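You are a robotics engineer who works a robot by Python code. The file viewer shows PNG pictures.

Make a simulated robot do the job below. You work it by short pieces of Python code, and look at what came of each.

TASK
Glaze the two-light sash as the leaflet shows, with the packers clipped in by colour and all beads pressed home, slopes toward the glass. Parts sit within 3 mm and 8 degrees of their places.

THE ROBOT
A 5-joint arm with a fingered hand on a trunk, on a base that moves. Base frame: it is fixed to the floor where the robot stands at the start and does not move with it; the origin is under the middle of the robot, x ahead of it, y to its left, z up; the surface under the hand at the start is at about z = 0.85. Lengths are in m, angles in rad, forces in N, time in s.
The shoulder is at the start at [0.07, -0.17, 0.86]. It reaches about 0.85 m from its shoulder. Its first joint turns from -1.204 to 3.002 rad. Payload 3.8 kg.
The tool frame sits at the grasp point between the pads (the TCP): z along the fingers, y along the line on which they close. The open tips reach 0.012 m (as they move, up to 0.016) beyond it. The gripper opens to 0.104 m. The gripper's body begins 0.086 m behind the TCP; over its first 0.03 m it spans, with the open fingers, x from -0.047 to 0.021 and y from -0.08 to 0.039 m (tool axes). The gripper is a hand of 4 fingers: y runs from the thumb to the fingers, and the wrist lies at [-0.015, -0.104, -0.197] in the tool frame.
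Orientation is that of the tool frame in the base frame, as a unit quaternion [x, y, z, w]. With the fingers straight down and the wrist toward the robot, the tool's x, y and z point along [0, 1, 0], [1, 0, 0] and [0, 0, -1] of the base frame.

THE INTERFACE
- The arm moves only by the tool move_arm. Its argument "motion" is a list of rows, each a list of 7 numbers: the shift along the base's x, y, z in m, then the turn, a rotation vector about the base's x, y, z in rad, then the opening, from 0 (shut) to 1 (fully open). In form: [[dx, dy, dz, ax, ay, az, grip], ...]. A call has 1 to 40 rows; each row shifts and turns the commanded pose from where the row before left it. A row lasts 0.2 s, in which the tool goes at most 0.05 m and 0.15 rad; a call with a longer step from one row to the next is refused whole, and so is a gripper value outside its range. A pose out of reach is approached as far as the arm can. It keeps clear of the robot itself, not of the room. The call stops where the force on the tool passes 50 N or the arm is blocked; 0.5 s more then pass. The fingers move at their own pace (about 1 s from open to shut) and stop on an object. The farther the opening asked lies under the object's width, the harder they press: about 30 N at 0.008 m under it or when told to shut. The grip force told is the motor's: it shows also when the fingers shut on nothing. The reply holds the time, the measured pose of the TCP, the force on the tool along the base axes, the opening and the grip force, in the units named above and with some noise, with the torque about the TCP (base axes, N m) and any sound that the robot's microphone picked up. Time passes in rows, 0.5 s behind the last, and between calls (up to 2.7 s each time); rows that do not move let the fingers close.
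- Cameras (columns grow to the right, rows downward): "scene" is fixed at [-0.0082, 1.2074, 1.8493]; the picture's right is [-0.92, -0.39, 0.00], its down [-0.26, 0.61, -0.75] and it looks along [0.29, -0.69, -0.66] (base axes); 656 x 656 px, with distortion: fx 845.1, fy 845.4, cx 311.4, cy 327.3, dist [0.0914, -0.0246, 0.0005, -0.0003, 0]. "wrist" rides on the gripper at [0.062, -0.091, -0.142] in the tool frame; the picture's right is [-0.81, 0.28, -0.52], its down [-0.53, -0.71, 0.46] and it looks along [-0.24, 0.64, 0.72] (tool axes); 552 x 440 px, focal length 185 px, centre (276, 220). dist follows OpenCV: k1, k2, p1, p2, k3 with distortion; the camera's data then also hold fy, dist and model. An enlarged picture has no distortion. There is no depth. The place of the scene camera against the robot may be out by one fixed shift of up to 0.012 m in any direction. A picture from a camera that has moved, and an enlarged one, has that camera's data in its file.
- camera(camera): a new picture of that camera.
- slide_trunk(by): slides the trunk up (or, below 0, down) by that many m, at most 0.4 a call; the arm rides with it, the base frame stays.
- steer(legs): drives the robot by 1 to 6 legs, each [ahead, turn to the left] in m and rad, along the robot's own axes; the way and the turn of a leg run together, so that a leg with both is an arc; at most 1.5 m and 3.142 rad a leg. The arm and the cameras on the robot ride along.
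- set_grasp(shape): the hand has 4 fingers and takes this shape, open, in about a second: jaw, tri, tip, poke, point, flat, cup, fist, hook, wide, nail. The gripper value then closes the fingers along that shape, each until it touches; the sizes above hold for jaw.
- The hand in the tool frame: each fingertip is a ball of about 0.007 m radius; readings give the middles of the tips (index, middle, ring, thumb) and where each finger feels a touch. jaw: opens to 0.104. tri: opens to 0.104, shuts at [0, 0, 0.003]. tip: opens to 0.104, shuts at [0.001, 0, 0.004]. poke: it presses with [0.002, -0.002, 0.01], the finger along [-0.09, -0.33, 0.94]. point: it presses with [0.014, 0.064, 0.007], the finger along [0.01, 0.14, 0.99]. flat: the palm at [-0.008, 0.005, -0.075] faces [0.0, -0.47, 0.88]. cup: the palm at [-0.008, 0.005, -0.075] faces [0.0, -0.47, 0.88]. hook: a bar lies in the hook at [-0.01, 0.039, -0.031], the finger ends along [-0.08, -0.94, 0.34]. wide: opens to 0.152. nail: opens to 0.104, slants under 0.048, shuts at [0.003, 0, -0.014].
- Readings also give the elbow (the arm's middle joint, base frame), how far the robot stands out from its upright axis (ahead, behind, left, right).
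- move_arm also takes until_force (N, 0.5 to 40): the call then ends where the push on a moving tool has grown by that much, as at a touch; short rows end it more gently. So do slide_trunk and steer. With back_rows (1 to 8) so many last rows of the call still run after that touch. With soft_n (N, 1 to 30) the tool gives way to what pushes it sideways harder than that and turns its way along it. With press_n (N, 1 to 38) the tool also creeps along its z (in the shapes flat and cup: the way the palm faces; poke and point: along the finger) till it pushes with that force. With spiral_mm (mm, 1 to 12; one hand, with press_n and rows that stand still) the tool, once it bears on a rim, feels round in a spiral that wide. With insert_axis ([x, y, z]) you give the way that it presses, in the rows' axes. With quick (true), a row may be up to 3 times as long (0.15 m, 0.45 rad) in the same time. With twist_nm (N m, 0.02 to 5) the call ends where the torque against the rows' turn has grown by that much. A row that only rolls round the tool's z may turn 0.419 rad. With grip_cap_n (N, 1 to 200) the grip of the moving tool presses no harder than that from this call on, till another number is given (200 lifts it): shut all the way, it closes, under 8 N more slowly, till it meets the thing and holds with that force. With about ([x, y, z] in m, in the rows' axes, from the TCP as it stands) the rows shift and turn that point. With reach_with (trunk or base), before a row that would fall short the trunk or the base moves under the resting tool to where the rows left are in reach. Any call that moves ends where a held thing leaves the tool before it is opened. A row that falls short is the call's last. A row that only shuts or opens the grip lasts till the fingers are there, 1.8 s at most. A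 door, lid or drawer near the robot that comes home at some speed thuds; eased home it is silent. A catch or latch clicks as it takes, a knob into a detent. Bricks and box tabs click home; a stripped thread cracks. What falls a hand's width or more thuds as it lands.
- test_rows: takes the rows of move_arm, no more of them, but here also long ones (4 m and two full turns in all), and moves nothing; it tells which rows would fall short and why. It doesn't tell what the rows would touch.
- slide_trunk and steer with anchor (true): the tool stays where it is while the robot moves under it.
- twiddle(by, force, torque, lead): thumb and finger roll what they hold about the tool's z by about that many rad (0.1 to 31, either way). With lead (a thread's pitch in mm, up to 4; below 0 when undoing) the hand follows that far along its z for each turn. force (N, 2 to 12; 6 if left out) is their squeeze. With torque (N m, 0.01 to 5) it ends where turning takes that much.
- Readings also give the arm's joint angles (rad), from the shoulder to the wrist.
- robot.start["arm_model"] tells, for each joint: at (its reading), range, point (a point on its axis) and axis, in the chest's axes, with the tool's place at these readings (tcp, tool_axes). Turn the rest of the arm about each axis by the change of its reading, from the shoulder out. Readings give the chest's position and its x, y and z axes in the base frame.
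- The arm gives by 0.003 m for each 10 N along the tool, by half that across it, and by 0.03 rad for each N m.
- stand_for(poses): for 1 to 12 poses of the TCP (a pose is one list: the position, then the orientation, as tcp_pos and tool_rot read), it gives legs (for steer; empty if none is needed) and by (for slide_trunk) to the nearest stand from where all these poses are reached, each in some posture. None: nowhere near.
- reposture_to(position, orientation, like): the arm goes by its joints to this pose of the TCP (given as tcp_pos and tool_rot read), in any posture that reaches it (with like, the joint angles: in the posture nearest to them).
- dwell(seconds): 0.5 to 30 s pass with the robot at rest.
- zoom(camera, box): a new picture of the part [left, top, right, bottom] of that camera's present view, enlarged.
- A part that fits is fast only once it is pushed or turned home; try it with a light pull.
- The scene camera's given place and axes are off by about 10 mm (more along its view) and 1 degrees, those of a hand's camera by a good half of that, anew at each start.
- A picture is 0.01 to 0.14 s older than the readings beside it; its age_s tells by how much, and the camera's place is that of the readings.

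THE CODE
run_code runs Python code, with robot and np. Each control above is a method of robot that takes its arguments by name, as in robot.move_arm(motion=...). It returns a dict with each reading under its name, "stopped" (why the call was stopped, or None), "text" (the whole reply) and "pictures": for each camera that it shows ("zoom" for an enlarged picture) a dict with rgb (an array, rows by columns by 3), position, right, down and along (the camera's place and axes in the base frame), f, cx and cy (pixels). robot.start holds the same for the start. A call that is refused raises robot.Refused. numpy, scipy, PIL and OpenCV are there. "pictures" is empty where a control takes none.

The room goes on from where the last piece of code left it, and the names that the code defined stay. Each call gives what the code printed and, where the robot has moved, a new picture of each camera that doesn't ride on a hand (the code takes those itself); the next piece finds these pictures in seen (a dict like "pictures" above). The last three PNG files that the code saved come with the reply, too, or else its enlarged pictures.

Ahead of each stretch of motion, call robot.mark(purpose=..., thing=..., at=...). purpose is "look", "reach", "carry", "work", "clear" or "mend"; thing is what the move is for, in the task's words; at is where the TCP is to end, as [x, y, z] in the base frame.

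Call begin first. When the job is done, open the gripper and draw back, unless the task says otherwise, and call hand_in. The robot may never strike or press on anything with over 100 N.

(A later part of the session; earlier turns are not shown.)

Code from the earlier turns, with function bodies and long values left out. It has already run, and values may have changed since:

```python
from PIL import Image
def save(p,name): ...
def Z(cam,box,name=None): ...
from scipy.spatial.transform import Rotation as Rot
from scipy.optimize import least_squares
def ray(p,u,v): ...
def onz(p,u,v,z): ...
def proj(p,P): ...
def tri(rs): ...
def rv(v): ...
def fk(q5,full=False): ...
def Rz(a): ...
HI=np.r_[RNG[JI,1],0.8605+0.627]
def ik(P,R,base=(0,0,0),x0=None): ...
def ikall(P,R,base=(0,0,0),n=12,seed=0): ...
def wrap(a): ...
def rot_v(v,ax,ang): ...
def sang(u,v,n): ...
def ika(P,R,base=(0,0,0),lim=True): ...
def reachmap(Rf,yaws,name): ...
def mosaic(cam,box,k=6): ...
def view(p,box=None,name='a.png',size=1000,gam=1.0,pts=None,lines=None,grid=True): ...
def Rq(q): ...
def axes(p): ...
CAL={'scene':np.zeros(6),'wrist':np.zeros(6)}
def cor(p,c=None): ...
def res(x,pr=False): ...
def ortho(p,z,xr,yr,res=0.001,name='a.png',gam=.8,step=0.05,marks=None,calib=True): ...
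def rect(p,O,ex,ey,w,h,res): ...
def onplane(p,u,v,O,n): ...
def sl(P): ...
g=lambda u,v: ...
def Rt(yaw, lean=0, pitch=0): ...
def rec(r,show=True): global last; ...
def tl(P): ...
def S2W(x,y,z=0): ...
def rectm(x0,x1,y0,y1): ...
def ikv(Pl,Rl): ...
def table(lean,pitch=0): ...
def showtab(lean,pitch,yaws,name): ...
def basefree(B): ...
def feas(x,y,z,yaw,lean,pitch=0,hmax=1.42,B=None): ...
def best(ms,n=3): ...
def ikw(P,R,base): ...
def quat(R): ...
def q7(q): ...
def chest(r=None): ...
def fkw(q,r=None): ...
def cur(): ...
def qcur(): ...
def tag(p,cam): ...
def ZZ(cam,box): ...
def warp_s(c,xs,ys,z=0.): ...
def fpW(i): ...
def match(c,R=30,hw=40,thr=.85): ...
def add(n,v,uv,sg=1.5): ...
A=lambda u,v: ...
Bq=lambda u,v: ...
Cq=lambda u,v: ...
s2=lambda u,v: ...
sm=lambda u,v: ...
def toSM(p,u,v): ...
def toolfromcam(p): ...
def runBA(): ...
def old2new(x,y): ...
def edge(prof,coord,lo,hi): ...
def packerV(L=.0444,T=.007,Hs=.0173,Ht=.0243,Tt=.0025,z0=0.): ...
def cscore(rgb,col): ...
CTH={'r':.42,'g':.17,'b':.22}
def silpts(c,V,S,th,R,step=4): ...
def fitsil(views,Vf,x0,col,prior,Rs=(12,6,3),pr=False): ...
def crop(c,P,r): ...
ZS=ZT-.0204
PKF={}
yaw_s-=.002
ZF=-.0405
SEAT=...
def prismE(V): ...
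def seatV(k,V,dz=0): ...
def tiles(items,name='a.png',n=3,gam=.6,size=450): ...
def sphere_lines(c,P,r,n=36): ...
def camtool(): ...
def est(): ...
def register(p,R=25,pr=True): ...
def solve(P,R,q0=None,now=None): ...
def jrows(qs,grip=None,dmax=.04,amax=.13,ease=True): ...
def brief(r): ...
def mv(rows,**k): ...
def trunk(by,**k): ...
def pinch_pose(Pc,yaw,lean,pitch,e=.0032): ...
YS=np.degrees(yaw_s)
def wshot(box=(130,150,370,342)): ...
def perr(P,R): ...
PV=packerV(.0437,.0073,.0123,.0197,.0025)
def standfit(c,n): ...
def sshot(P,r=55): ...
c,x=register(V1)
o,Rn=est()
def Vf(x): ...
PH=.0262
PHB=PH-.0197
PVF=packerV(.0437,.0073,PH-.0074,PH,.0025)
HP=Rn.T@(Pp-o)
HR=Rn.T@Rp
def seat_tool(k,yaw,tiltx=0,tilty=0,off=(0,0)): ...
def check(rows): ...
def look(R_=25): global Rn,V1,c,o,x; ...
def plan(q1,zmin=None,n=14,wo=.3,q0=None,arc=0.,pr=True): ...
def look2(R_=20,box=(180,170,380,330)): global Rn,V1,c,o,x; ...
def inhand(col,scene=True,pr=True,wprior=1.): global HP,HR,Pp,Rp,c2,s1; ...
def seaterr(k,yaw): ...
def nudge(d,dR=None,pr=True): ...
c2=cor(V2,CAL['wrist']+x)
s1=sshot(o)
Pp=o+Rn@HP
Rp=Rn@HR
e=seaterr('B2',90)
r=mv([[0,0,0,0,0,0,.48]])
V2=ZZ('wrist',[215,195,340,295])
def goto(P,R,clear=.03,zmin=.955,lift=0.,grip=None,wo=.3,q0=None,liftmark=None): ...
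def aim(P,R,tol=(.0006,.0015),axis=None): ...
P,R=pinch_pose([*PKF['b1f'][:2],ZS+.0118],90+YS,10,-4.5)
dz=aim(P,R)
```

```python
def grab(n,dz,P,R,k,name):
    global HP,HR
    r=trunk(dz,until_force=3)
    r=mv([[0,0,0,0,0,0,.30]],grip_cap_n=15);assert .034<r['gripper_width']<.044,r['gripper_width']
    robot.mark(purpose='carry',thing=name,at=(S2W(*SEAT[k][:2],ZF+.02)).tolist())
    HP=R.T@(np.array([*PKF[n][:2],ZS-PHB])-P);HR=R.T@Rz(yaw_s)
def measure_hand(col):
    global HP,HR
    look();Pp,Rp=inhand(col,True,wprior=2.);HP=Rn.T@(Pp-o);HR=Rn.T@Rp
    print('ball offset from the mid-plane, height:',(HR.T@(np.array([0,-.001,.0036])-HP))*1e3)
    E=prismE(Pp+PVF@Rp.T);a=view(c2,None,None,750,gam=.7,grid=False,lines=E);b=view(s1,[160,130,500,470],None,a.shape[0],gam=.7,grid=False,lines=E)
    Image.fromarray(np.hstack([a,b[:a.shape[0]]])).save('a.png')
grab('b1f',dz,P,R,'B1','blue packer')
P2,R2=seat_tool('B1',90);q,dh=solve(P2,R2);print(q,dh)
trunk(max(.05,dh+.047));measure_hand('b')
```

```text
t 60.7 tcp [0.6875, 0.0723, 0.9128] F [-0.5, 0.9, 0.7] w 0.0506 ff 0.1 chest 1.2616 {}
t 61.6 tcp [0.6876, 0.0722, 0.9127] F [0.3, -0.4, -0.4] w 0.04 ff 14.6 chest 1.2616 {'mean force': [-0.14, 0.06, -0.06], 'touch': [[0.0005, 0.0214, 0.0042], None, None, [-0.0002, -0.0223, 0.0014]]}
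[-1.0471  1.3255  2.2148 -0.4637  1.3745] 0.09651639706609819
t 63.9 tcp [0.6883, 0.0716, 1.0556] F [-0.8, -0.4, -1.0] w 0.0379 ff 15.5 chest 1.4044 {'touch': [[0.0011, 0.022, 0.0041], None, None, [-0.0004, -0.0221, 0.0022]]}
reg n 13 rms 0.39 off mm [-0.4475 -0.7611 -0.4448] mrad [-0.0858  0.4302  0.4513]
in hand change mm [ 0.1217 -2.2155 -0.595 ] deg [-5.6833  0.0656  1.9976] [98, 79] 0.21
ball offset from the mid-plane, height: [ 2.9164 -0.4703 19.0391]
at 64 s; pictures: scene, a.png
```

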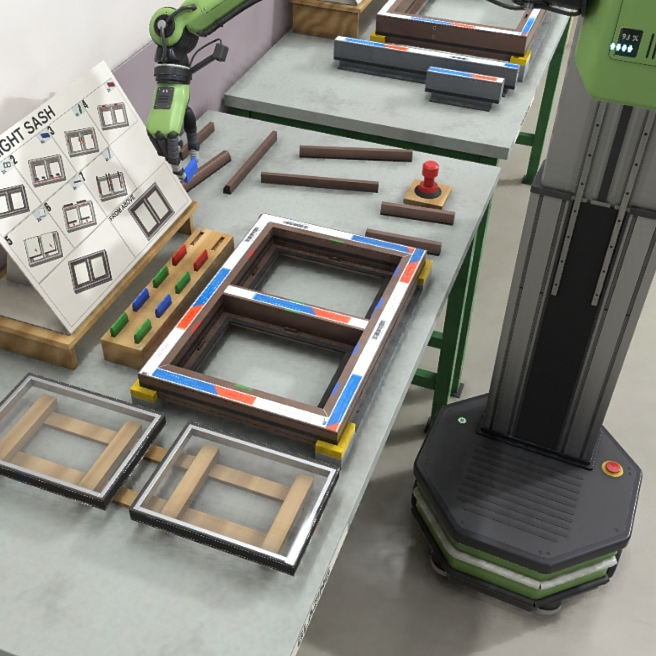

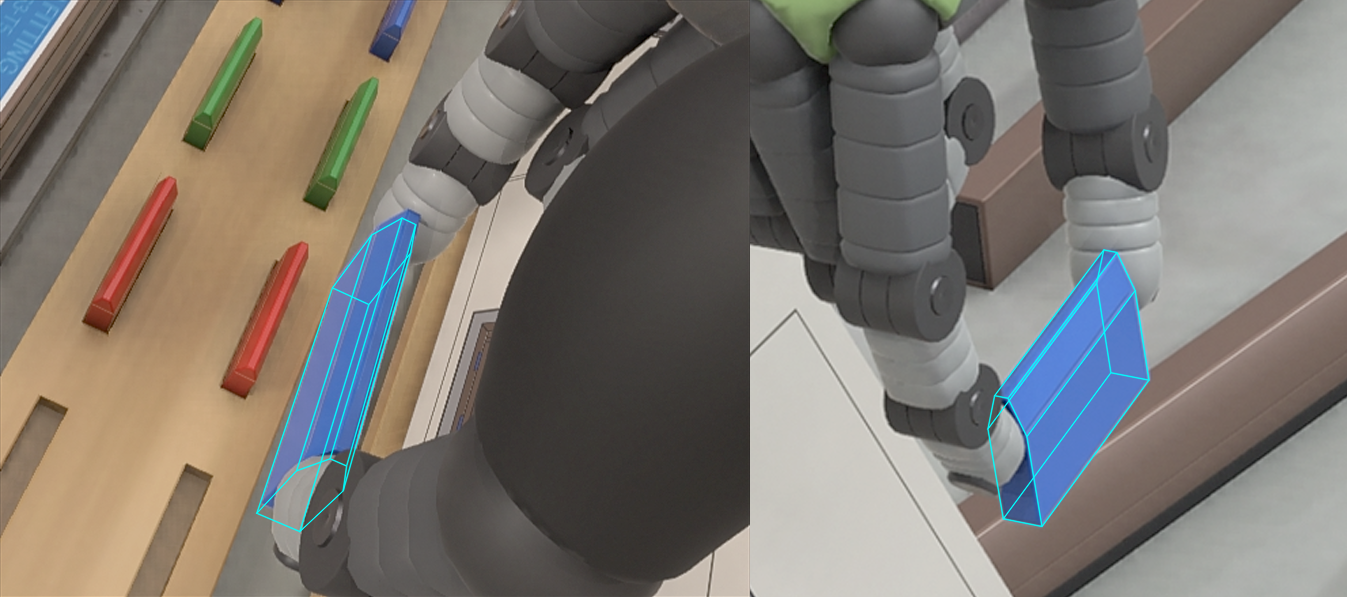

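```python
def fitsil2(views,Vf,x0,col,prior,Rs=(14,8,4,3),sh=(0,3.),step=3):
    Ss=[cscore(c['rgb'],col) for c in views];nx=len(x0);X0=np.r_[x0,np.zeros(2*len(views))];x=X0.copy()
    prior=np.r_[prior,np.repeat(np.maximum(sh[:len(views)],1e-3),2)]
    def shv(k,x): d=dict(views[k]);d['cx']=d['cx']+x[nx+2*k];d['cy']=d['cy']+x[nx+2*k+1];return d
    for R in Rs:
        O=[silpts(shv(k,x),Vf(x[:nx]),Ss[k],CTH[col],R,step) for k in range(len(views))]
        O=[(np.array([o[0] for o in Q],int),np.array([o[1] for o in Q],int),np.array([o[2] for o in Q]).reshape(-1,2)) for Q in O]
        Wt_=[]
        for a,b,q in O:
            key=a*100+b;cnt={k:np.sum(key==k) for k in set(key)};Wt_.append(np.array([min(1.5,(8/cnt[k])**.35) for k in key]))
        sg=max(R/5,.7)
        def res(x):
            r=[(x-X0)/prior];V=Vf(x[:nx])
            for k,(a,b,q) in enumerate(O):
                if not len(a): continue
                uv=proj(shv(k,x),V);e=uv[b]-uv[a];e/=np.linalg.norm(e,axis=1,keepdims=True);d=q-uv[a];z=(d[:,0]*e[:,1]-d[:,1]*e[:,0])/sg
                r.append(np.sign(z)*np.sqrt(np.log1p(z*z))*Wt_[k])
            return np.concatenate(r)
        s=least_squares(res,x,x_scale=prior);x=s.x
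    return x[:nx],[len(o[0]) for o in O],x[nx:],[shv(k,x) for k in range(len(views))]
def inhand(col,scene=True,pr=True,wprior=1.,shots=True):
    global c2,s1,Pp,Rp,s1s
    if shots:
        V2=ZZ('wrist',[215,195,340,295]);c2=cor(V2,CAL['wrist']+x)
        if scene: s1=sshot(o)
    vs=[c2,s1] if scene else [c2]
    P0=o+Rn@HP;R0=Rn@HR;B=np.array([0,0,.018])
    Vf=lambda z:P0+R0@B+z[:3]+(PVF-B)@(R0@rv(z[3:6])).T
    z,n,shf,vv=fitsil2(vs,Vf,np.zeros(6),col,np.array([.001,.001,.001,.03,.03,.03])*wprior);Rp=R0@rv(z[3:6]);Pp=P0+R0@B+z[:3]-Rp@B;s1s=vv[-1]
    if pr: print('in hand change mm',z[:3]*1e3,'deg',np.degrees(z[3:]),n,'shift px',shf[2:])
    return Pp,Rp
def showhand(name='a.png'):
    E=prismE(Pp+PVF@Rp.T);a=view(c2,None,None,750,gam=.7,grid=False,lines=E);b=view(s1s,[160,130,500,470],None,a.shape[0],gam=.7,grid=False,lines=E)
    Image.fromarray(np.hstack([a,b[:a.shape[0]]])).save(name)
def measure_hand(col,shots=True):
    global HP,HR
    if shots: look()
    Pp,Rp=inhand(col,True,wprior=2.,shots=shots);HP=Rn.T@(Pp-o);HR=Rn.T@Rp
    print('ball offset from the mid-plane, height:',(HR.T@(np.array([0,-.001,.0036])-HP))*1e3,'packer tilt',np.degrees(Rot.from_matrix(Rp@Rz(yaw_s).T).as_rotvec()));showhand()
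HP=R.T@(np.array([*PKF['b1f'][:2],ZS-PHB])-P);HR=R.T@Rz(yaw_s)
measure_hand('b',False)
```

```text
in hand change mm [-0.155   0.7825  0.4937] deg [-5.9808  0.2216  1.7466] [147, 108] shift px [1.5465 1.3711]
ball offset from the mid-plane, height: [ 3.1119 -1.5594 17.7485] packer tilt [-5.9815  0.1909  1.6528]
at 64 s; pictures: a.png
```

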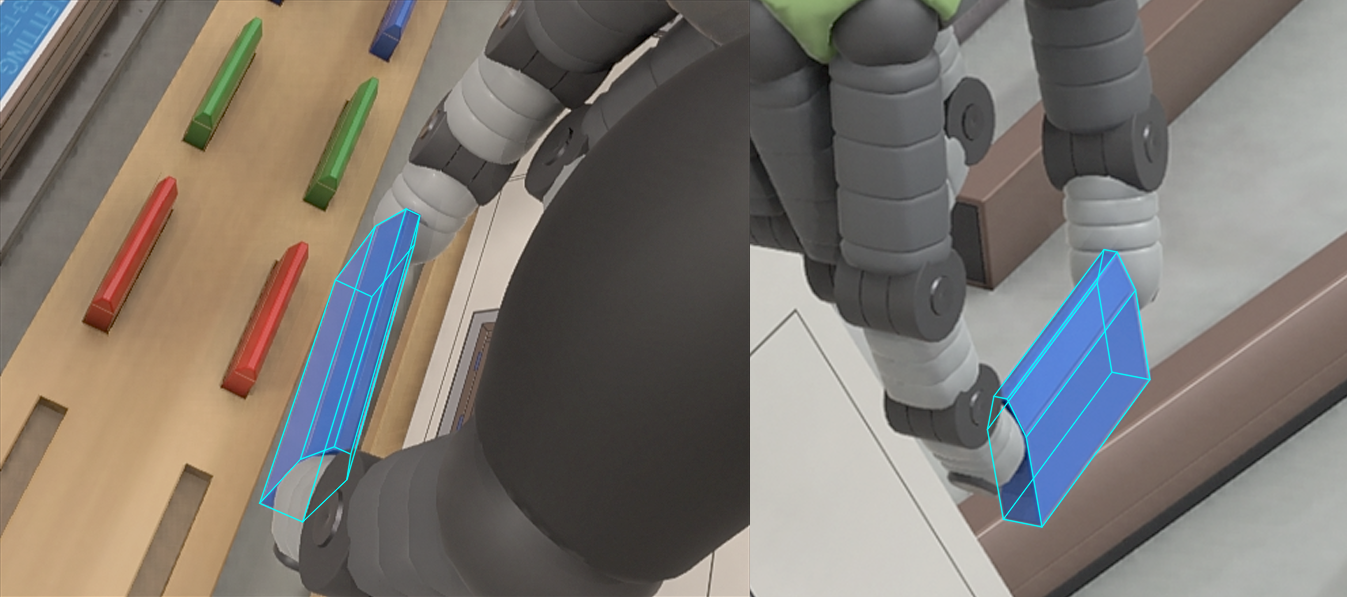

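```python
PVF=packerV(.0442,.0072,PH-.0074,PH,.0025)
HP=R.T@(np.array([*PKF['b1f'][:2],ZS-PHB])-P);HR=R.T@Rz(yaw_s)@rv([-np.radians(4),0,0])
measure_hand('b',False)
def carry(k,yaw,tiltx=0,off=(0,0),zmin=.965,q0=None):
    global P,R
    a=np.radians(SEAT[k][2]);off=np.array(off)+.0003*np.array([np.cos(a),np.sin(a)])
    P,R=seat_tool(k,yaw,tiltx=tiltx,off=off)
    goto(P,R,clear=.047,zmin=zmin,q0=q0)
    look2();o_,R_=perr(P,R)
    if o_[2]-P[2]>.075: trunk(-(o_[2]-P[2]-.048));look2();o_,R_=perr(P,R)
    a3=Rz(yaw_s)@[np.cos(a),np.sin(a),0];d=P-o_
    if d@a3>.0006 or d@a3<-.0008 or abs(d@np.cross([0,0,1],a3))>.001:
        nudge(d,R@R_.T);look2();o_,R_=perr(P,R)
carry('B1',90,tiltx=-2.5)
inhand('b');e=seaterr('B1',90);showhand('b.png')
```

```text
in hand change mm [ 0.1136 -0.012  -0.4475] deg [-1.3925  0.5615  1.9563] [148, 108] shift px [ 2.7168 -2.156 ]
ball offset from the mid-plane, height: [ 2.8214 -2.1121 18.7207] packer tilt [-5.3985  0.6072  1.8421]
t 64.8 tcp [0.6879, 0.0724, 1.0675] F [0.2, -0.1, -0.7] w 0.0379 ff 15.2 chest 1.4170 {'touch': [[0.0012, 0.022, 0.0045], None, None, [0.0013, -0.022, 0.0034]]}
plan: turn-off 9.3 deg, max tilt 15.7, zmin 0.947, step max 0.14 mean 0.11, side 0.072
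t 68.1 tcp [0.3033, 0.0475, 0.9468] F [0.9, 0.4, -0.2] w 0.0379 ff 14.7 chest 1.4168 {'touch': [[0.0015, 0.0222, 0.0032], None, None, [0.0015, -0.0219, 0.0035]]}
reg n 18 rms 0.31 off mm [-0.7984 -1.7299  0.3336] mrad [-0.0116  0.7223  0.4647]
err mm [-0.8555 -1.3501 46.6601] deg [-0.1446  0.3655  0.0717]
t 68.6 tcp [0.3043, 0.0488, 0.9472] F [0.0, -0.2, -0.5] w 0.0379 ff 15.2 chest 1.4168 {'touch': [[0.0008, 0.0222, 0.0043], None, None, [0.0012, -0.021, 0.0029]]}
reg n 18 rms 0.29 off mm [-0.7402 -1.1692 -0.3264] mrad [ 0.0089  1.0969 -0.1077]
err mm [ 0.2243  0.4839 46.3867] deg [ 0.1215 -0.1504  0.1183]
in hand change mm [-0.412   0.2201 -0.4006] deg [-0.2205  0.4947 -1.4639] [147, 96] shift px [ 1.4558 -4.7613]
packer vs seat (sash frame) mm [ 0.0256  0.6787 45.9808] deg [-2.5996  0.3092 -1.3593]
at 69 s; pictures: scene, a.png, b.png
```

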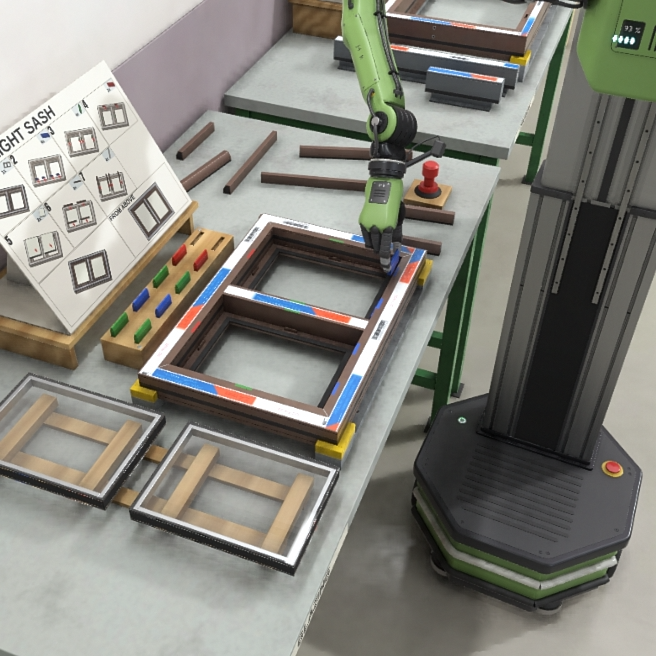

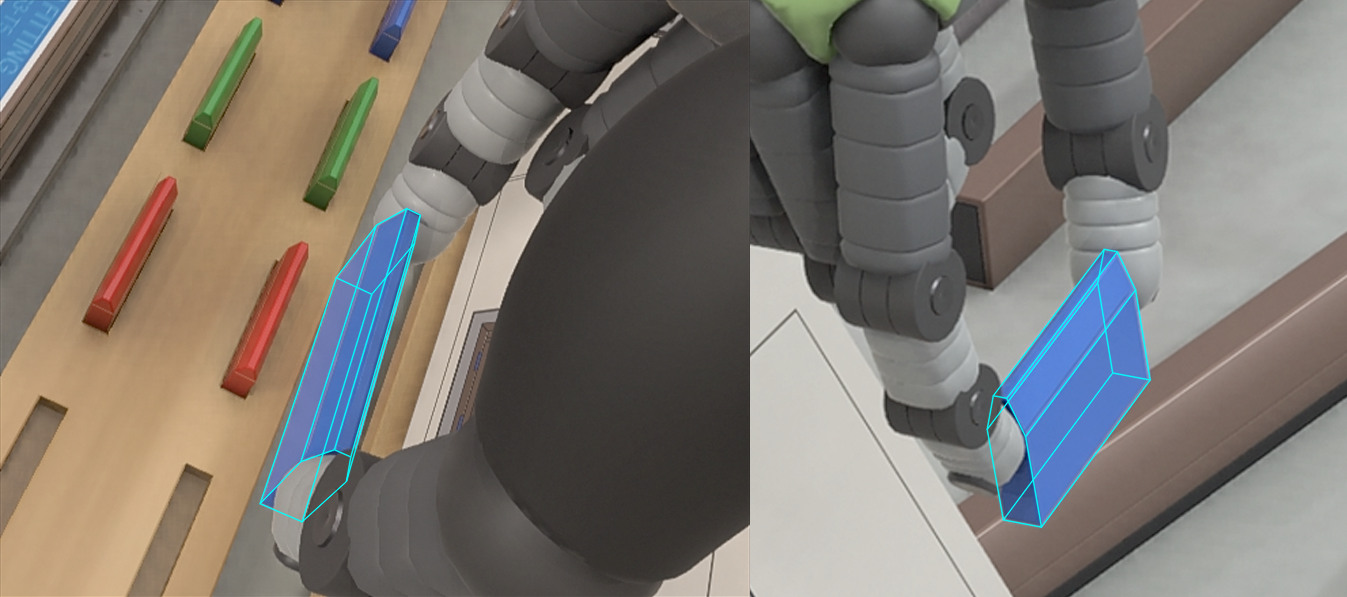

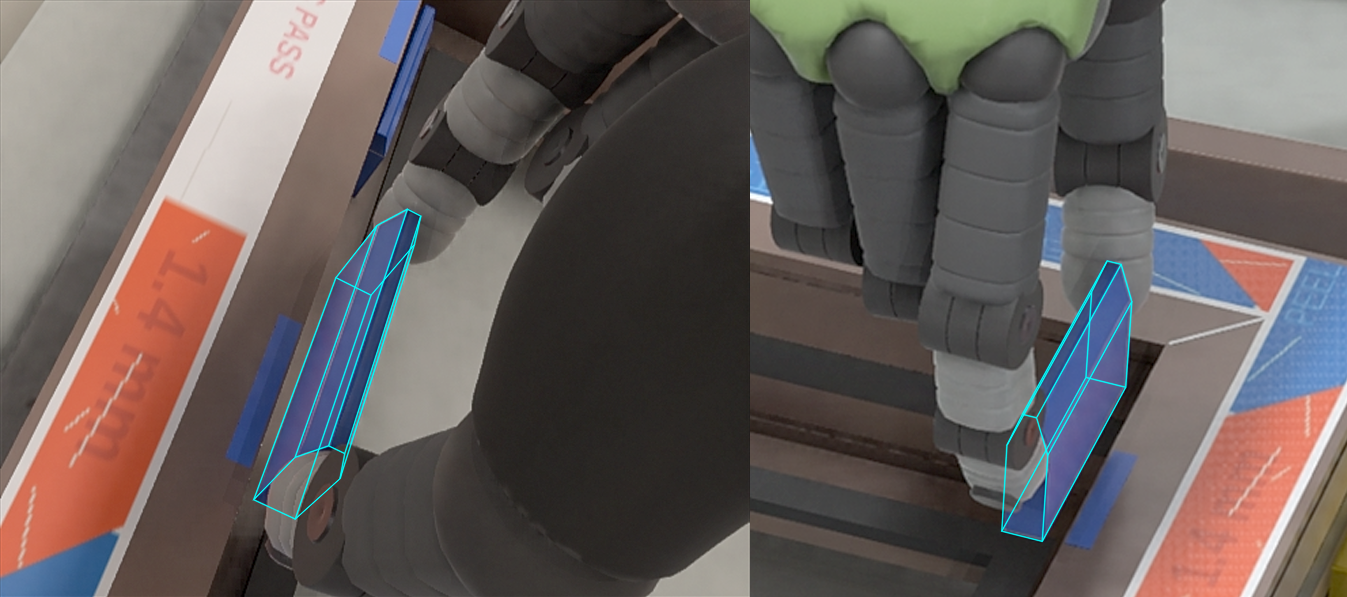

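```python
def seat(k,yaw,name):
    global Pp,Rp
    robot.mark(purpose='work',thing=name,at=P.tolist())
    r=trunk(P[2]-o[2]-.004,until_force=5)
    look2();Pp=o+Rn@HP;Rp=Rn@HR;e=seaterr(k,yaw)
    V2=ZZ('wrist',[215,195,340,295]);view(V2,None,'a.png',700,gam=.6,grid=False)
    return 'snap' in str(r.get('heard')) and 'pop' not in str(r.get('heard'))
def release(name,g=.48):
    robot.mark(purpose='clear',thing=name,at=(P+[0,0,.055]).tolist())
    r=mv([[0,0,0,0,0,0,g]]);assert 'pop' not in str(r.get('heard'));return r
ok=seat('B1',90,'blue packer');print(ok)
if ok: release('blue packer');V2=ZZ('wrist',[215,195,340,295]);view(V2,None,'a.png',700,gam=.6,grid=False)
```

```text
t 72.3 tcp [0.3039, 0.0492, 0.8995] F [2.2, -2.3, 3.4] w 0.0364 ff 14.9 chest 1.3667 {'stopped': 'the force on the tool changed by as much as was asked; the commanded pose is now the measured one', 'touch': [[0.0016, 0.0214, 0.0049], None, None, [0.0012, -0.0226, 0.0029]], 'heard': 'snap'}
reg n 17 rms 0.27 off mm [-1.6075 -0.4259  0.5545] mrad [ 0.5571  1.0749 -0.4873]
packer vs seat (sash frame) mm [ 0.3546  0.6142 -1.0694] deg [-2.4475 -0.1944  0.1463]
True
t 74.0 tcp [0.3041, 0.0519, 0.8997] F [0.1, 1.2, -0.6] w 0.0492 ff 0.0 chest 1.3677 {'mean force': [0.48, -0.09, 0.75], 'touch': [None, None, None, [-0.0002, -0.0492, -0.0174]]}
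at 74 s; pictures: scene, a.png
```

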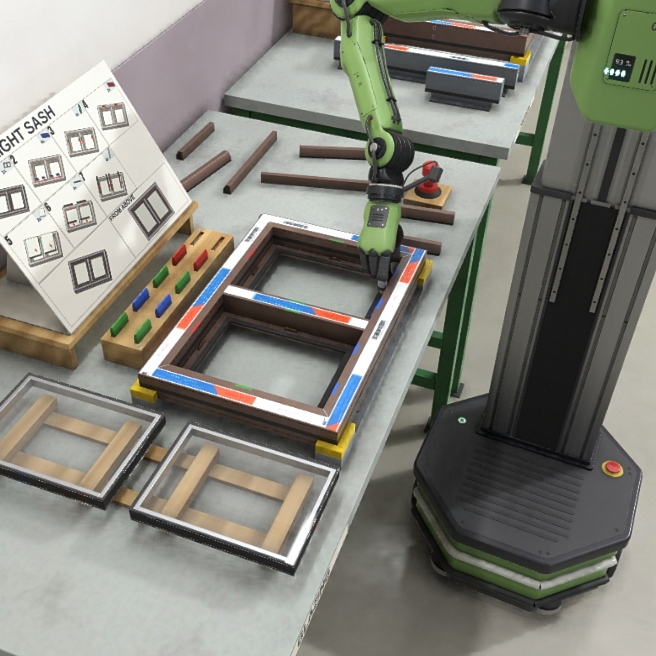

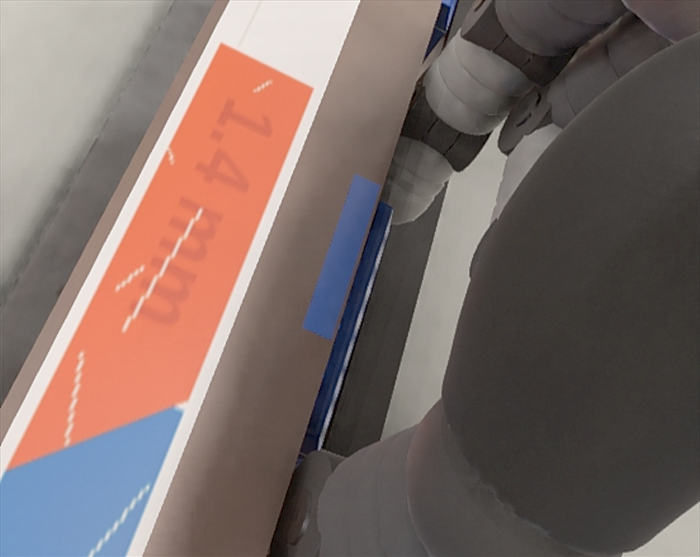

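```python
def basenow():
    c_,A=chest();return np.array([c_[0],c_[1],np.arctan2(A[1,0],A[0,0])])
def afterlegs(legs,b=None):
    b=basenow() if b is None else np.array(b,float)
    for d,t in legs:
        k=np.sinc(t/2/np.pi);b=b+[d*k*np.cos(b[2]+t/2),d*k*np.sin(b[2]+t/2),t]
    return b
def margins(Ts,b):
    Rb=Rz(b[2]);Pl=np.array([(Rb.T@(np.array(P)-[b[0],b[1],0]))[:2] for P,R in Ts]);q,h,m=ikv(Pl,np.array([Rb.T@R for P,R in Ts]));h=h+np.array([P[2] for P,R in Ts])
    return q,h,np.minimum(m,(1.44-h)*4)
def nomseat(k,yaw,lean,pitch=0): return pinch_pose(S2W(*SEAT[k][:2],ZF+.018),yaw+YS,lean,pitch)
def nompick(n,lean,pitch=0,yaw=90): return pinch_pose([*PKF[n][:2],ZS+.0113],yaw+YS,lean,pitch)
Ts=[nompick('b0n',10),nomseat('B4',90,10,2.5),nompick('b0f',10),nomseat('B3',90,10,-2.5)]
out=[]
for d in np.arange(.04,.2,.02):
    for t in np.radians(np.arange(-10,15,2.5)):
        b=afterlegs([(d,t)]);out.append((margins(Ts,b)[2].min(),d,np.degrees(t),*b))
print(np.array(sorted(out,reverse=True)[:6]))
for nm,Ts2,b in [('G1',[nompick('g1n',-10),nomseat('G1',0,-10)],(-.06,.02,60)),('G3',[nompick('g0n',-10),nomseat('G3',0,-10)],(-.08,.24,52.5)),('G2',[nompick('g1n',10),nomseat('G2',0,10)],(-.04,-.06,75)),('G2b',[nompick('g1n',-10),nomseat('G2',180,-10)],(-.02,-.16,75)),('G4b',[nompick('g0n',-10),nomseat('G4',180,-10)],(-.04,.06,75)),('G3b',[nompick('g1n',10),nomseat('G3',180,10)],(.02,-.16,82.5))]:
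    print(nm,*margins(Ts2,(b[0],b[1],np.radians(b[2]))))
```

```text
[[ 0.2206  0.12    0.     -0.0014 -0.0715  1.5356]
 [ 0.2125  0.1     2.5    -0.0043 -0.0914  1.5792]
 [ 0.2083  0.1     0.     -0.0021 -0.0915  1.5356]
 [ 0.2043  0.1     5.     -0.0064 -0.0914  1.6229]
 [ 0.2032  0.12    2.5    -0.004  -0.0714  1.5792]
 [ 0.2028  0.1    -2.5     0.0001 -0.0916  1.492 ]]
G1 [[-0.8316  2.037   1.4014  0.3835  1.5129]
 [-0.7085  0.8921  2.1904 -1.4751  1.5792]] [1.2077 1.3713] [0.3203 0.2748]
G3 [[-0.8009  2.077   1.3539  0.5245  1.4555]
 [-0.4833  0.7716  2.1849 -1.5414  1.2713]] [1.1797 1.3523] [0.351  0.3284]
G2 [[-0.8693  1.8771  0.9988  0.8899  1.7686]
 [-0.3385  0.6994  2.1968 -1.6236  1.673 ]] [1.1957 1.325 ] [0.2826 0.3165]
G2b [[-0.8882  2.0821  1.3506  0.256   1.7578]
 [-0.853   2.2904  1.586   0.9467  0.6436]] [1.209  1.1738] [0.2637 0.2752]
G4b [[-0.8967  1.8528  1.3528  0.2505  1.5284]
 [-0.873   2.2797  1.522   0.9977  0.6251]] [1.2689 1.1741] [0.2552 0.2789]
G3b [[-0.8704  1.8607  1.1532  0.6544  1.8555]
 [-0.9098  2.4247  1.4005  1.2372  0.9964]] [1.2269 1.1377] [0.2815 0.1409]
at 74 s; pictures: none, as the robot has not moved
```

```python
def drive(legs):
    r=rec(robot.steer(legs=[[float(a),float(b)] for a,b in legs]),False);brief(r);print('base',basenow()*[1,1,57.296]);assert r['stopped'] is None
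def rise(by):
    r=trunk(by);assert 'pop' not in str(r.get('heard'))
def approach(n,lean,name,yaw=90,lift=0.):
    global P,R
    P,R=pinch_pose([*PKF[n][:2],ZS+.011],yaw+YS,lean,0,e=.0033)
    goto(P,R,lift=lift,liftmark=lambda:robot.mark(purpose='reach',thing=name,at=P.tolist()))
    o_,R_=est()
    if o_[2]-P[2]>.11: trunk(-(o_[2]-P[2]-.05))
    dz=aim(P,R,tol=(.0007,.002))
    view(c,[100,50,500,440],'a.png',700,gam=.7,grid=False,lines=prismE(np.array([*PKF[n][:2],ZS])+PV@Rz(yaw_s).T))
    return dz
rise(.05)
robot.mark(purpose='reach',thing='blue packer',at=nompick('b0f',10)[0].tolist())
drive([(.12,0)])
dz=approach('b0f',10,'blue packer')
```

```text
t 75.2 tcp [0.3051, 0.0494, 0.9484] F [-0.8, 0.5, -0.6] w 0.0508 ff 0.0 chest 1.4179 {}
t 76.9 tcp [0.3095, 0.17, 0.948] F [-0.3, 0.6, 0.3] w 0.0504 ff 0.0 chest 1.4171 {}
base [-0.0018 -0.0707 87.966 ]
plan: turn-off 4.3 deg, max tilt 12.1, zmin 0.955, step max 0.12 mean 0.11, side 0.039
t 80.5 tcp [0.6859, 0.2815, 1.1369] F [-0.1, -0.2, -0.2] w 0.0504 ff 0.0 chest 1.4180 {}
t 83.0 tcp [0.6841, 0.2811, 0.9613] F [-0.7, -0.1, 0.3] w 0.0504 ff 0.0 chest 1.2425 {}
reg n 8 rms 0.34 off mm [-1.5388  0.8843 -0.264 ] mrad [0.1509 0.3925 0.3732]
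err mm [ 0.5682 -0.7565 49.0737] deg [-0.0515 -0.226  -0.0076]
at 83 s; pictures: scene, a.png
```

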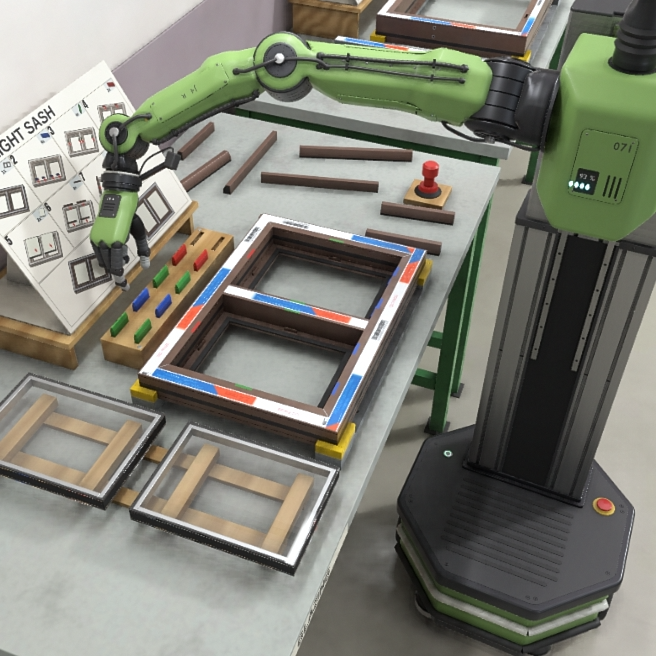

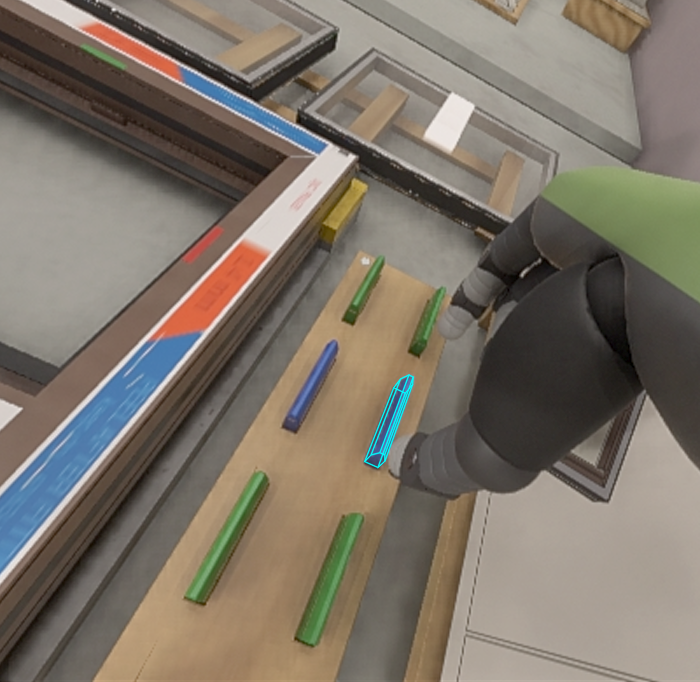

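```python
def pickup(n,dz,k,yaw,name,tiltx=0):
    grab(n,dz,P,R,k,name)
    P2,R2=seat_tool(k,yaw,tiltx=tiltx)
    try: q,dh=solve(P2,R2);print(q,dh)
    except AssertionError: dh=0
    rise(max(.05,dh+.053));measure_hand(n[0])
pickup('b0f',dz,'B3',90,'blue packer',-2.5)
```

```text
t 86.5 tcp [0.6845, 0.2813, 0.9126] F [-0.3, -0.2, 0.0] w 0.0504 ff 0.1 chest 1.1936 {}
t 87.7 tcp [0.6843, 0.2811, 0.9123] F [0.1, 0.7, -0.1] w 0.0396 ff 14.9 chest 1.1936 {'mean force': [-0.01, 0.08, 0.08], 'touch': [[0.0006, 0.0219, 0.0043], None, None, [-0.0007, -0.0217, 0.0031]]}
[-0.9327  1.7801  2.2724 -0.53    1.8444] 0.0932923434382679
t 89.9 tcp [0.686, 0.2817, 1.056] F [0.0, -0.8, -0.2] w 0.0383 ff 15.3 chest 1.3372 {'touch': [[-0.0002, 0.0222, 0.0041], None, None, [0.0004, -0.0216, 0.0034]]}
reg n 14 rms 0.49 off mm [-0.8486  0.1701 -0.0944] mrad [-0.1175  1.5873  1.894 ]
in hand change mm [ 0.287   1.2423 -0.3611] deg [ 0.0086 -1.2763  0.0358] [147, 123] shift px [ 2.6928 -4.7357]
ball offset from the mid-plane, height: [ 2.7883 -1.9397 17.8296] packer tilt [-0.1646 -1.2498  0.249 ]
at 90 s; pictures: scene, a.png
```

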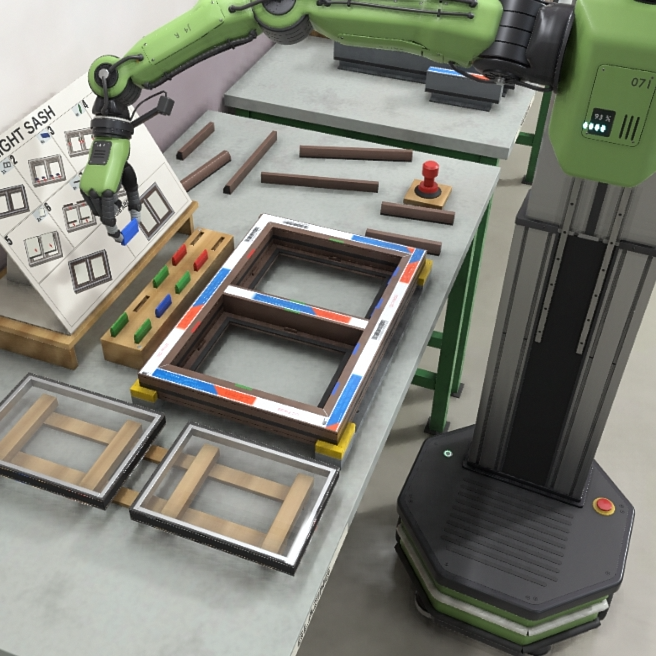

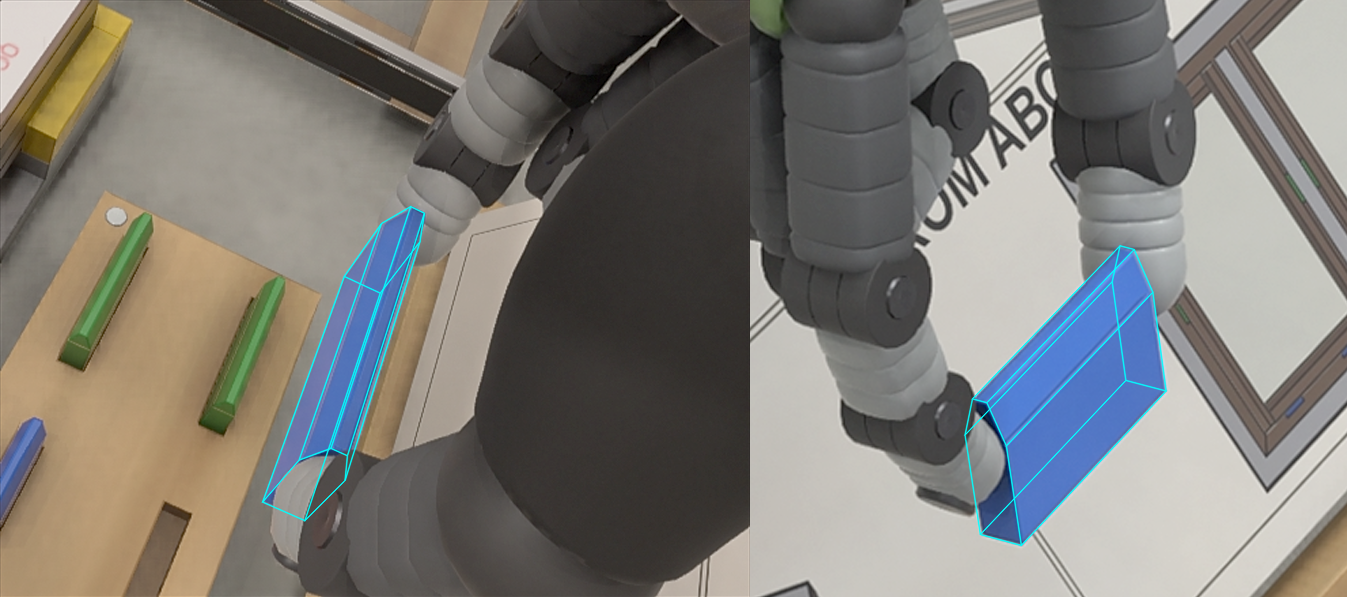

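```python
carry('B3',90,tiltx=-2.5,off=(0,.0005))
Pp=o+Rn@HP;Rp=Rn@HR;e=seaterr('B3',90)
assert np.abs(e[:2]).max()<.0016
ok=seat('B3',90,'blue packer');print(ok)
if ok: release('blue packer');V2=ZZ('wrist',[215,195,340,295]);view(V2,None,'a.png',700,gam=.6,grid=False)
```

```text
plan: turn-off 7.9 deg, max tilt 16.8, zmin 0.949, step max 0.15 mean 0.12, side 0.070
t 93.3 tcp [0.3006, 0.2672, 0.9508] F [-0.2, -0.4, -0.1] w 0.0385 ff 15.2 chest 1.3379 {'touch': [[0.0, 0.022, 0.0048], None, None, [-0.0006, -0.0219, 0.0029]]}
reg n 18 rms 0.30 off mm [-1.7415 -1.0224  0.9562] mrad [0.1868 1.024  0.9606]
err mm [-2.0401 -1.047  51.2009] deg [ 0.2802  0.3832 -0.2164]
t 93.8 tcp [0.3024, 0.2684, 0.9486] F [-0.6, -0.6, 0.4] w 0.0385 ff 15.2 chest 1.3379 {'touch': [[0.0003, 0.0219, 0.0043], None, None, [-0.0003, -0.0219, 0.0029]]}
reg n 19 rms 0.31 off mm [-2.3237 -1.6961  1.0599] mrad [0.191  2.4856 1.7242]
err mm [ 0.3897 -0.1674 50.3157] deg [-0.031  -0.3578 -0.1548]
packer vs seat (sash frame) mm [ 0.8205  0.3224 50.2944] deg [-2.5364 -0.3538 -0.1626]
t 97.8 tcp [0.3031, 0.2676, 0.8986] F [0.8, -1.5, 3.8] w 0.0379 ff 14.6 chest 1.2856 {'stopped': 'the force on the tool changed by as much as was asked; the commanded pose is now the measured one', 'touch': [[-0.0004, 0.0203, 0.0042], None, None, [0.0012, -0.0237, 0.0034]], 'heard': 'snap'}
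reg n 16 rms 0.18 off mm [-1.3164 -1.17   -0.0183] mrad [0.3246 1.2096 0.4194]
packer vs seat (sash frame) mm [ 0.4965  0.1542 -1.101 ] deg [-2.3    -0.3242 -0.0819]
True
t 99.3 tcp [0.3016, 0.2691, 0.8984] F [0.6, 1.0, -0.7] w 0.0478 ff 0.1 chest 1.2859 {'mean force': [0.45, -0.22, 1.33], 'touch': [None, None, None, [-0.0002, -0.0488, -0.0186]]}
at 99 s; pictures: scene, a.png
```

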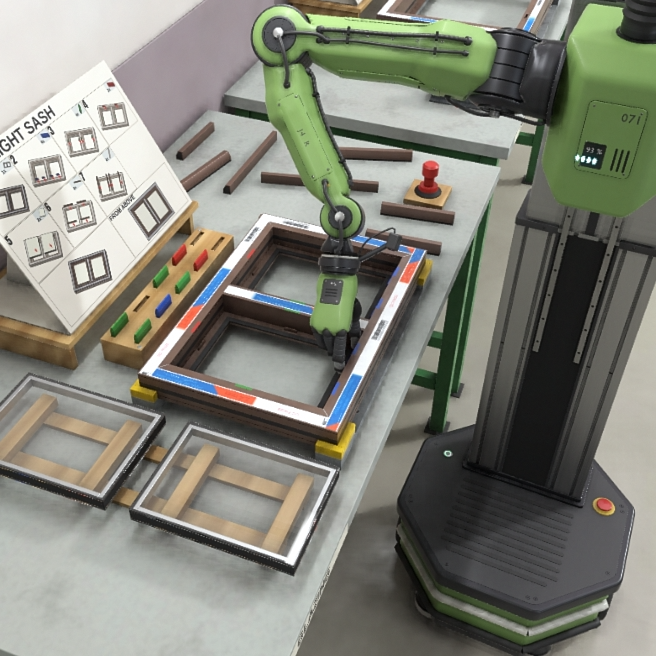

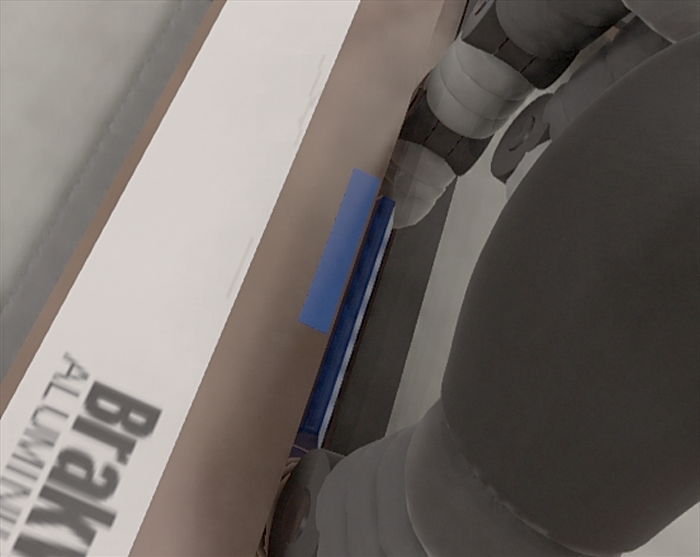

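```python
dz=approach('b0n',10,'blue packer',lift=.055)
pickup('b0n',dz,'B4',90,'blue packer',2.5)
```

```text
t 100.6 tcp [0.3021, 0.2686, 0.9528] F [0.1, -0.8, 0.5] w 0.05 ff 0.1 chest 1.3411 {}
plan: turn-off 5.8 deg, max tilt 14.8, zmin 0.955, step max 0.12 mean 0.10, side 0.057
t 103.5 tcp [0.6434, 0.284, 0.9936] F [-0.3, -0.4, -0.3] w 0.0499 ff 0.1 chest 1.3410 {}
reg n 11 rms 0.25 off mm [-0.8014 -0.1187  0.0483] mrad [-0.0221  0.555   0.2063]
err mm [ 1.7957  1.796  81.0446] deg [-0.1672 -0.1085  0.1299]
t 104.1 tcp [0.6408, 0.2815, 0.9902] F [0.1, -0.1, -0.8] w 0.0499 ff 0.1 chest 1.3411 {}
reg n 11 rms 0.34 off mm [-0.7348 -1.0069  0.6916] mrad [-0.09    1.5517 -0.9088]
err mm [-0.3878 -0.6511 77.2885] deg [ 0.1038  0.0164 -0.0725]
t 109.6 tcp [0.6404, 0.2813, 0.9126] F [-0.4, 0.7, -0.4] w 0.0499 ff 0.0 chest 1.2647 {}
t 110.9 tcp [0.6405, 0.2811, 0.9125] F [-0.1, -0.3, 0.2] w 0.0371 ff 15.3 chest 1.2647 {'mean force': [0.05, -0.01, -0.03], 'touch': [[0.0002, 0.022, 0.0037], None, None, [0.0004, -0.022, 0.0028]]}
[-0.7788  2.0981  2.199  -0.4295  2.17  ] -0.05575156823216969
t 112.1 tcp [0.6406, 0.2808, 0.9616] F [0.3, -0.2, -0.4] w 0.0371 ff 15.2 chest 1.3136 {'touch': [[0.0, 0.0221, 0.0034], None, None, [-0.0004, -0.0222, 0.0034]]}
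reg n 11 rms 0.31 off mm [-0.6999 -1.5757  0.7498] mrad [-0.1301  1.2525 -0.2482]
in hand change mm [ 1.0709  0.8633 -0.2911] deg [ 0.2544 -0.3968  0.3656] [140, 116] shift px [ 2.326  -2.9585]
ball offset from the mid-plane, height: [ 2.0102 -1.563  17.8199] packer tilt [ 0.3265 -0.3987  0.2316]
at 112 s; pictures: scene, a.png
```

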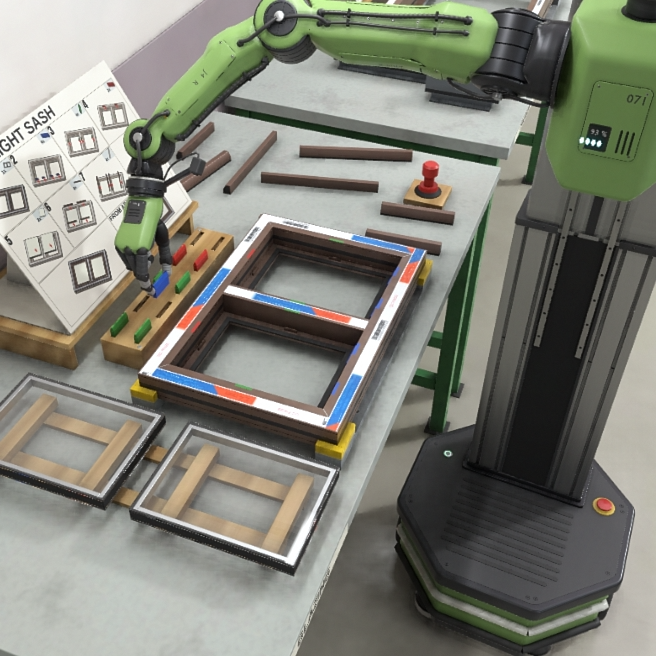

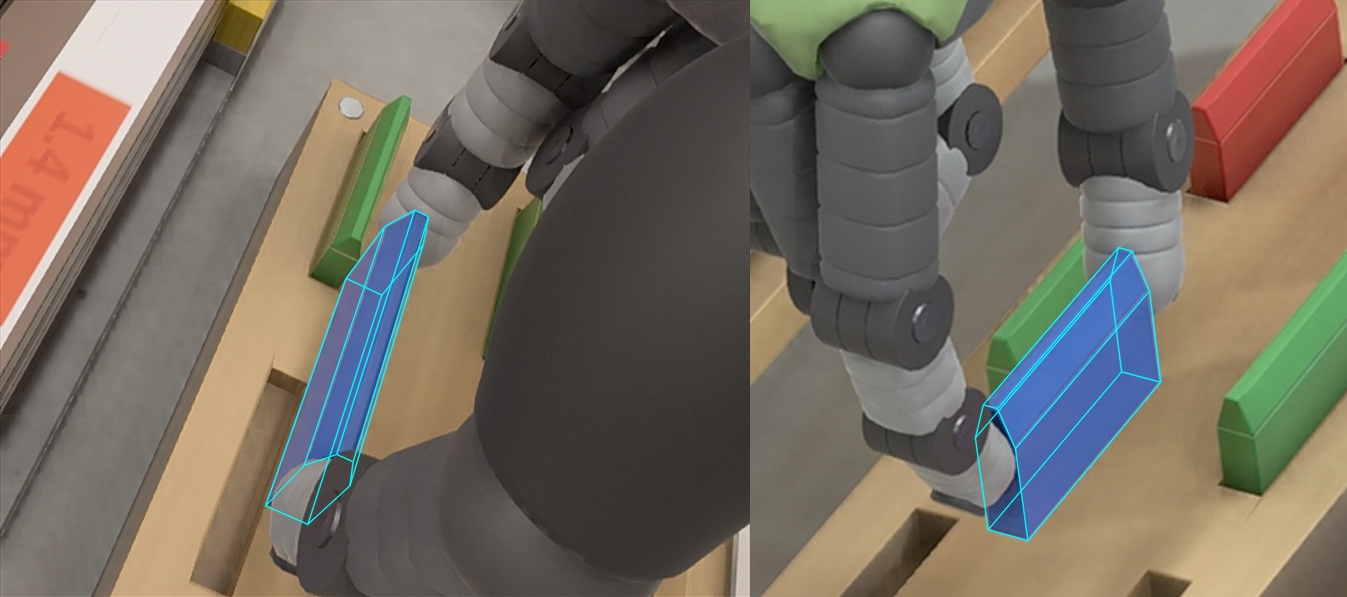

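```python
def carry(k,yaw,tiltx=0,tilty=0,off=(0,0),zmin=.965,q0=None,ff=(0,0)):
    global P,R
    a=np.radians(SEAT[k][2]);off=np.array(off)+.0003*np.array([np.cos(a),np.sin(a)])
    P,R=seat_tool(k,yaw,tiltx=tiltx,tilty=tilty,off=off)
    goto(P+[ff[0],ff[1],0],R,clear=.047,zmin=zmin,q0=q0)
    o_,R_=est()
    if o_[2]-P[2]>.075: trunk(-(o_[2]-P[2]-.049))
    look2();o_,R_=perr(P,R)
    a3=Rz(yaw_s)@[np.cos(a),np.sin(a),0];d=P-o_
    if d@a3>.0006 or d@a3<-.0008 or abs(d@np.cross([0,0,1],a3))>.001:
        nudge(d,R@R_.T);look2();o_,R_=perr(P,R)
def put(k,yaw,name,g=.48):
    global Pp,Rp
    Pp=o+Rn@HP;Rp=Rn@HR;e=seaterr(k,yaw)
    assert np.abs(e[:2]).max()<.0016
    ok=seat(k,yaw,name);print('snapped' if ok else 'NO SNAP')
    if ok: release(name,g);V2=ZZ('wrist',[215,195,340,295]);view(V2,None,'a.png',700,gam=.6,grid=False)
    return ok
carry('B4',90,tiltx=2.5,tilty=2,off=(0,0),ff=(.0016,.0009))
put('B4',90,'blue packer')
```

```text
plan: turn-off 5.7 deg, max tilt 16.0, zmin 0.965, step max 0.11 mean 0.09, side 0.040
t 114.9 tcp [0.3005, 0.364, 1.0028] F [-0.2, -0.6, 0.2] w 0.037 ff 15.2 chest 1.3145 {'touch': [[-0.0004, 0.022, 0.0042], None, None, [-0.0002, -0.0215, 0.0031]]}
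t 116.2 tcp [0.3009, 0.3643, 0.947] F [0.3, 0.8, -0.3] w 0.037 ff 14.7 chest 1.2583 {'touch': [[0.0002, 0.0219, 0.0038], None, None, [0.0009, -0.0218, 0.0033]]}
reg n 6 rms 0.29 off mm [-1.6821 -0.9328 -0.0884] mrad [-0.0439  0.3904  0.1796]
err mm [-0.0584  1.9959 48.6872] deg [-0.0699  0.1383 -0.0645]
t 116.7 tcp [0.3018, 0.3631, 0.9459] F [0.1, 0.5, -0.6] w 0.037 ff 15.0 chest 1.2583 {'touch': [[-0.0004, 0.0215, 0.0033], None, None, [0.0006, -0.0219, 0.0027]]}
reg n 7 rms 0.27 off mm [-0.9479 -0.6053  0.4756] mrad [ 0.039   0.3028 -0.4079]
err mm [ 0.4631 -0.3084 47.2621] deg [ 0.1718 -0.2601 -0.0172]
packer vs seat (sash frame) mm [ 0.8561 -0.2522 47.2511] deg [ 2.6681  1.737  -0.0085]
t 120.3 tcp [0.2997, 0.3631, 0.8988] F [-1.7, 0.4, 3.3] w 0.0367 ff 14.7 chest 1.2093 {'stopped': 'the force on the tool changed by as much as was asked; the commanded pose is now the measured one', 'touch': [[-0.0003, 0.0219, 0.0033], None, None, [0.0001, -0.0223, 0.003]], 'heard': 'snap'}
reg n 6 rms 0.18 off mm [-1.6775 -1.3094  0.1882] mrad [-0.109   0.258   0.4985]
packer vs seat (sash frame) mm [ 0.0459  0.7937 -0.9064] deg [ 2.6492  1.8318 -0.0167]
snapped
t 121.7 tcp [0.2992, 0.3622, 0.8975] F [0.4, -0.3, -0.5] w 0.0502 ff 0.2 chest 1.2093 {'mean force': [-0.28, 0.13, 1.19]}
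at 122 s; pictures: scene, a.png
```

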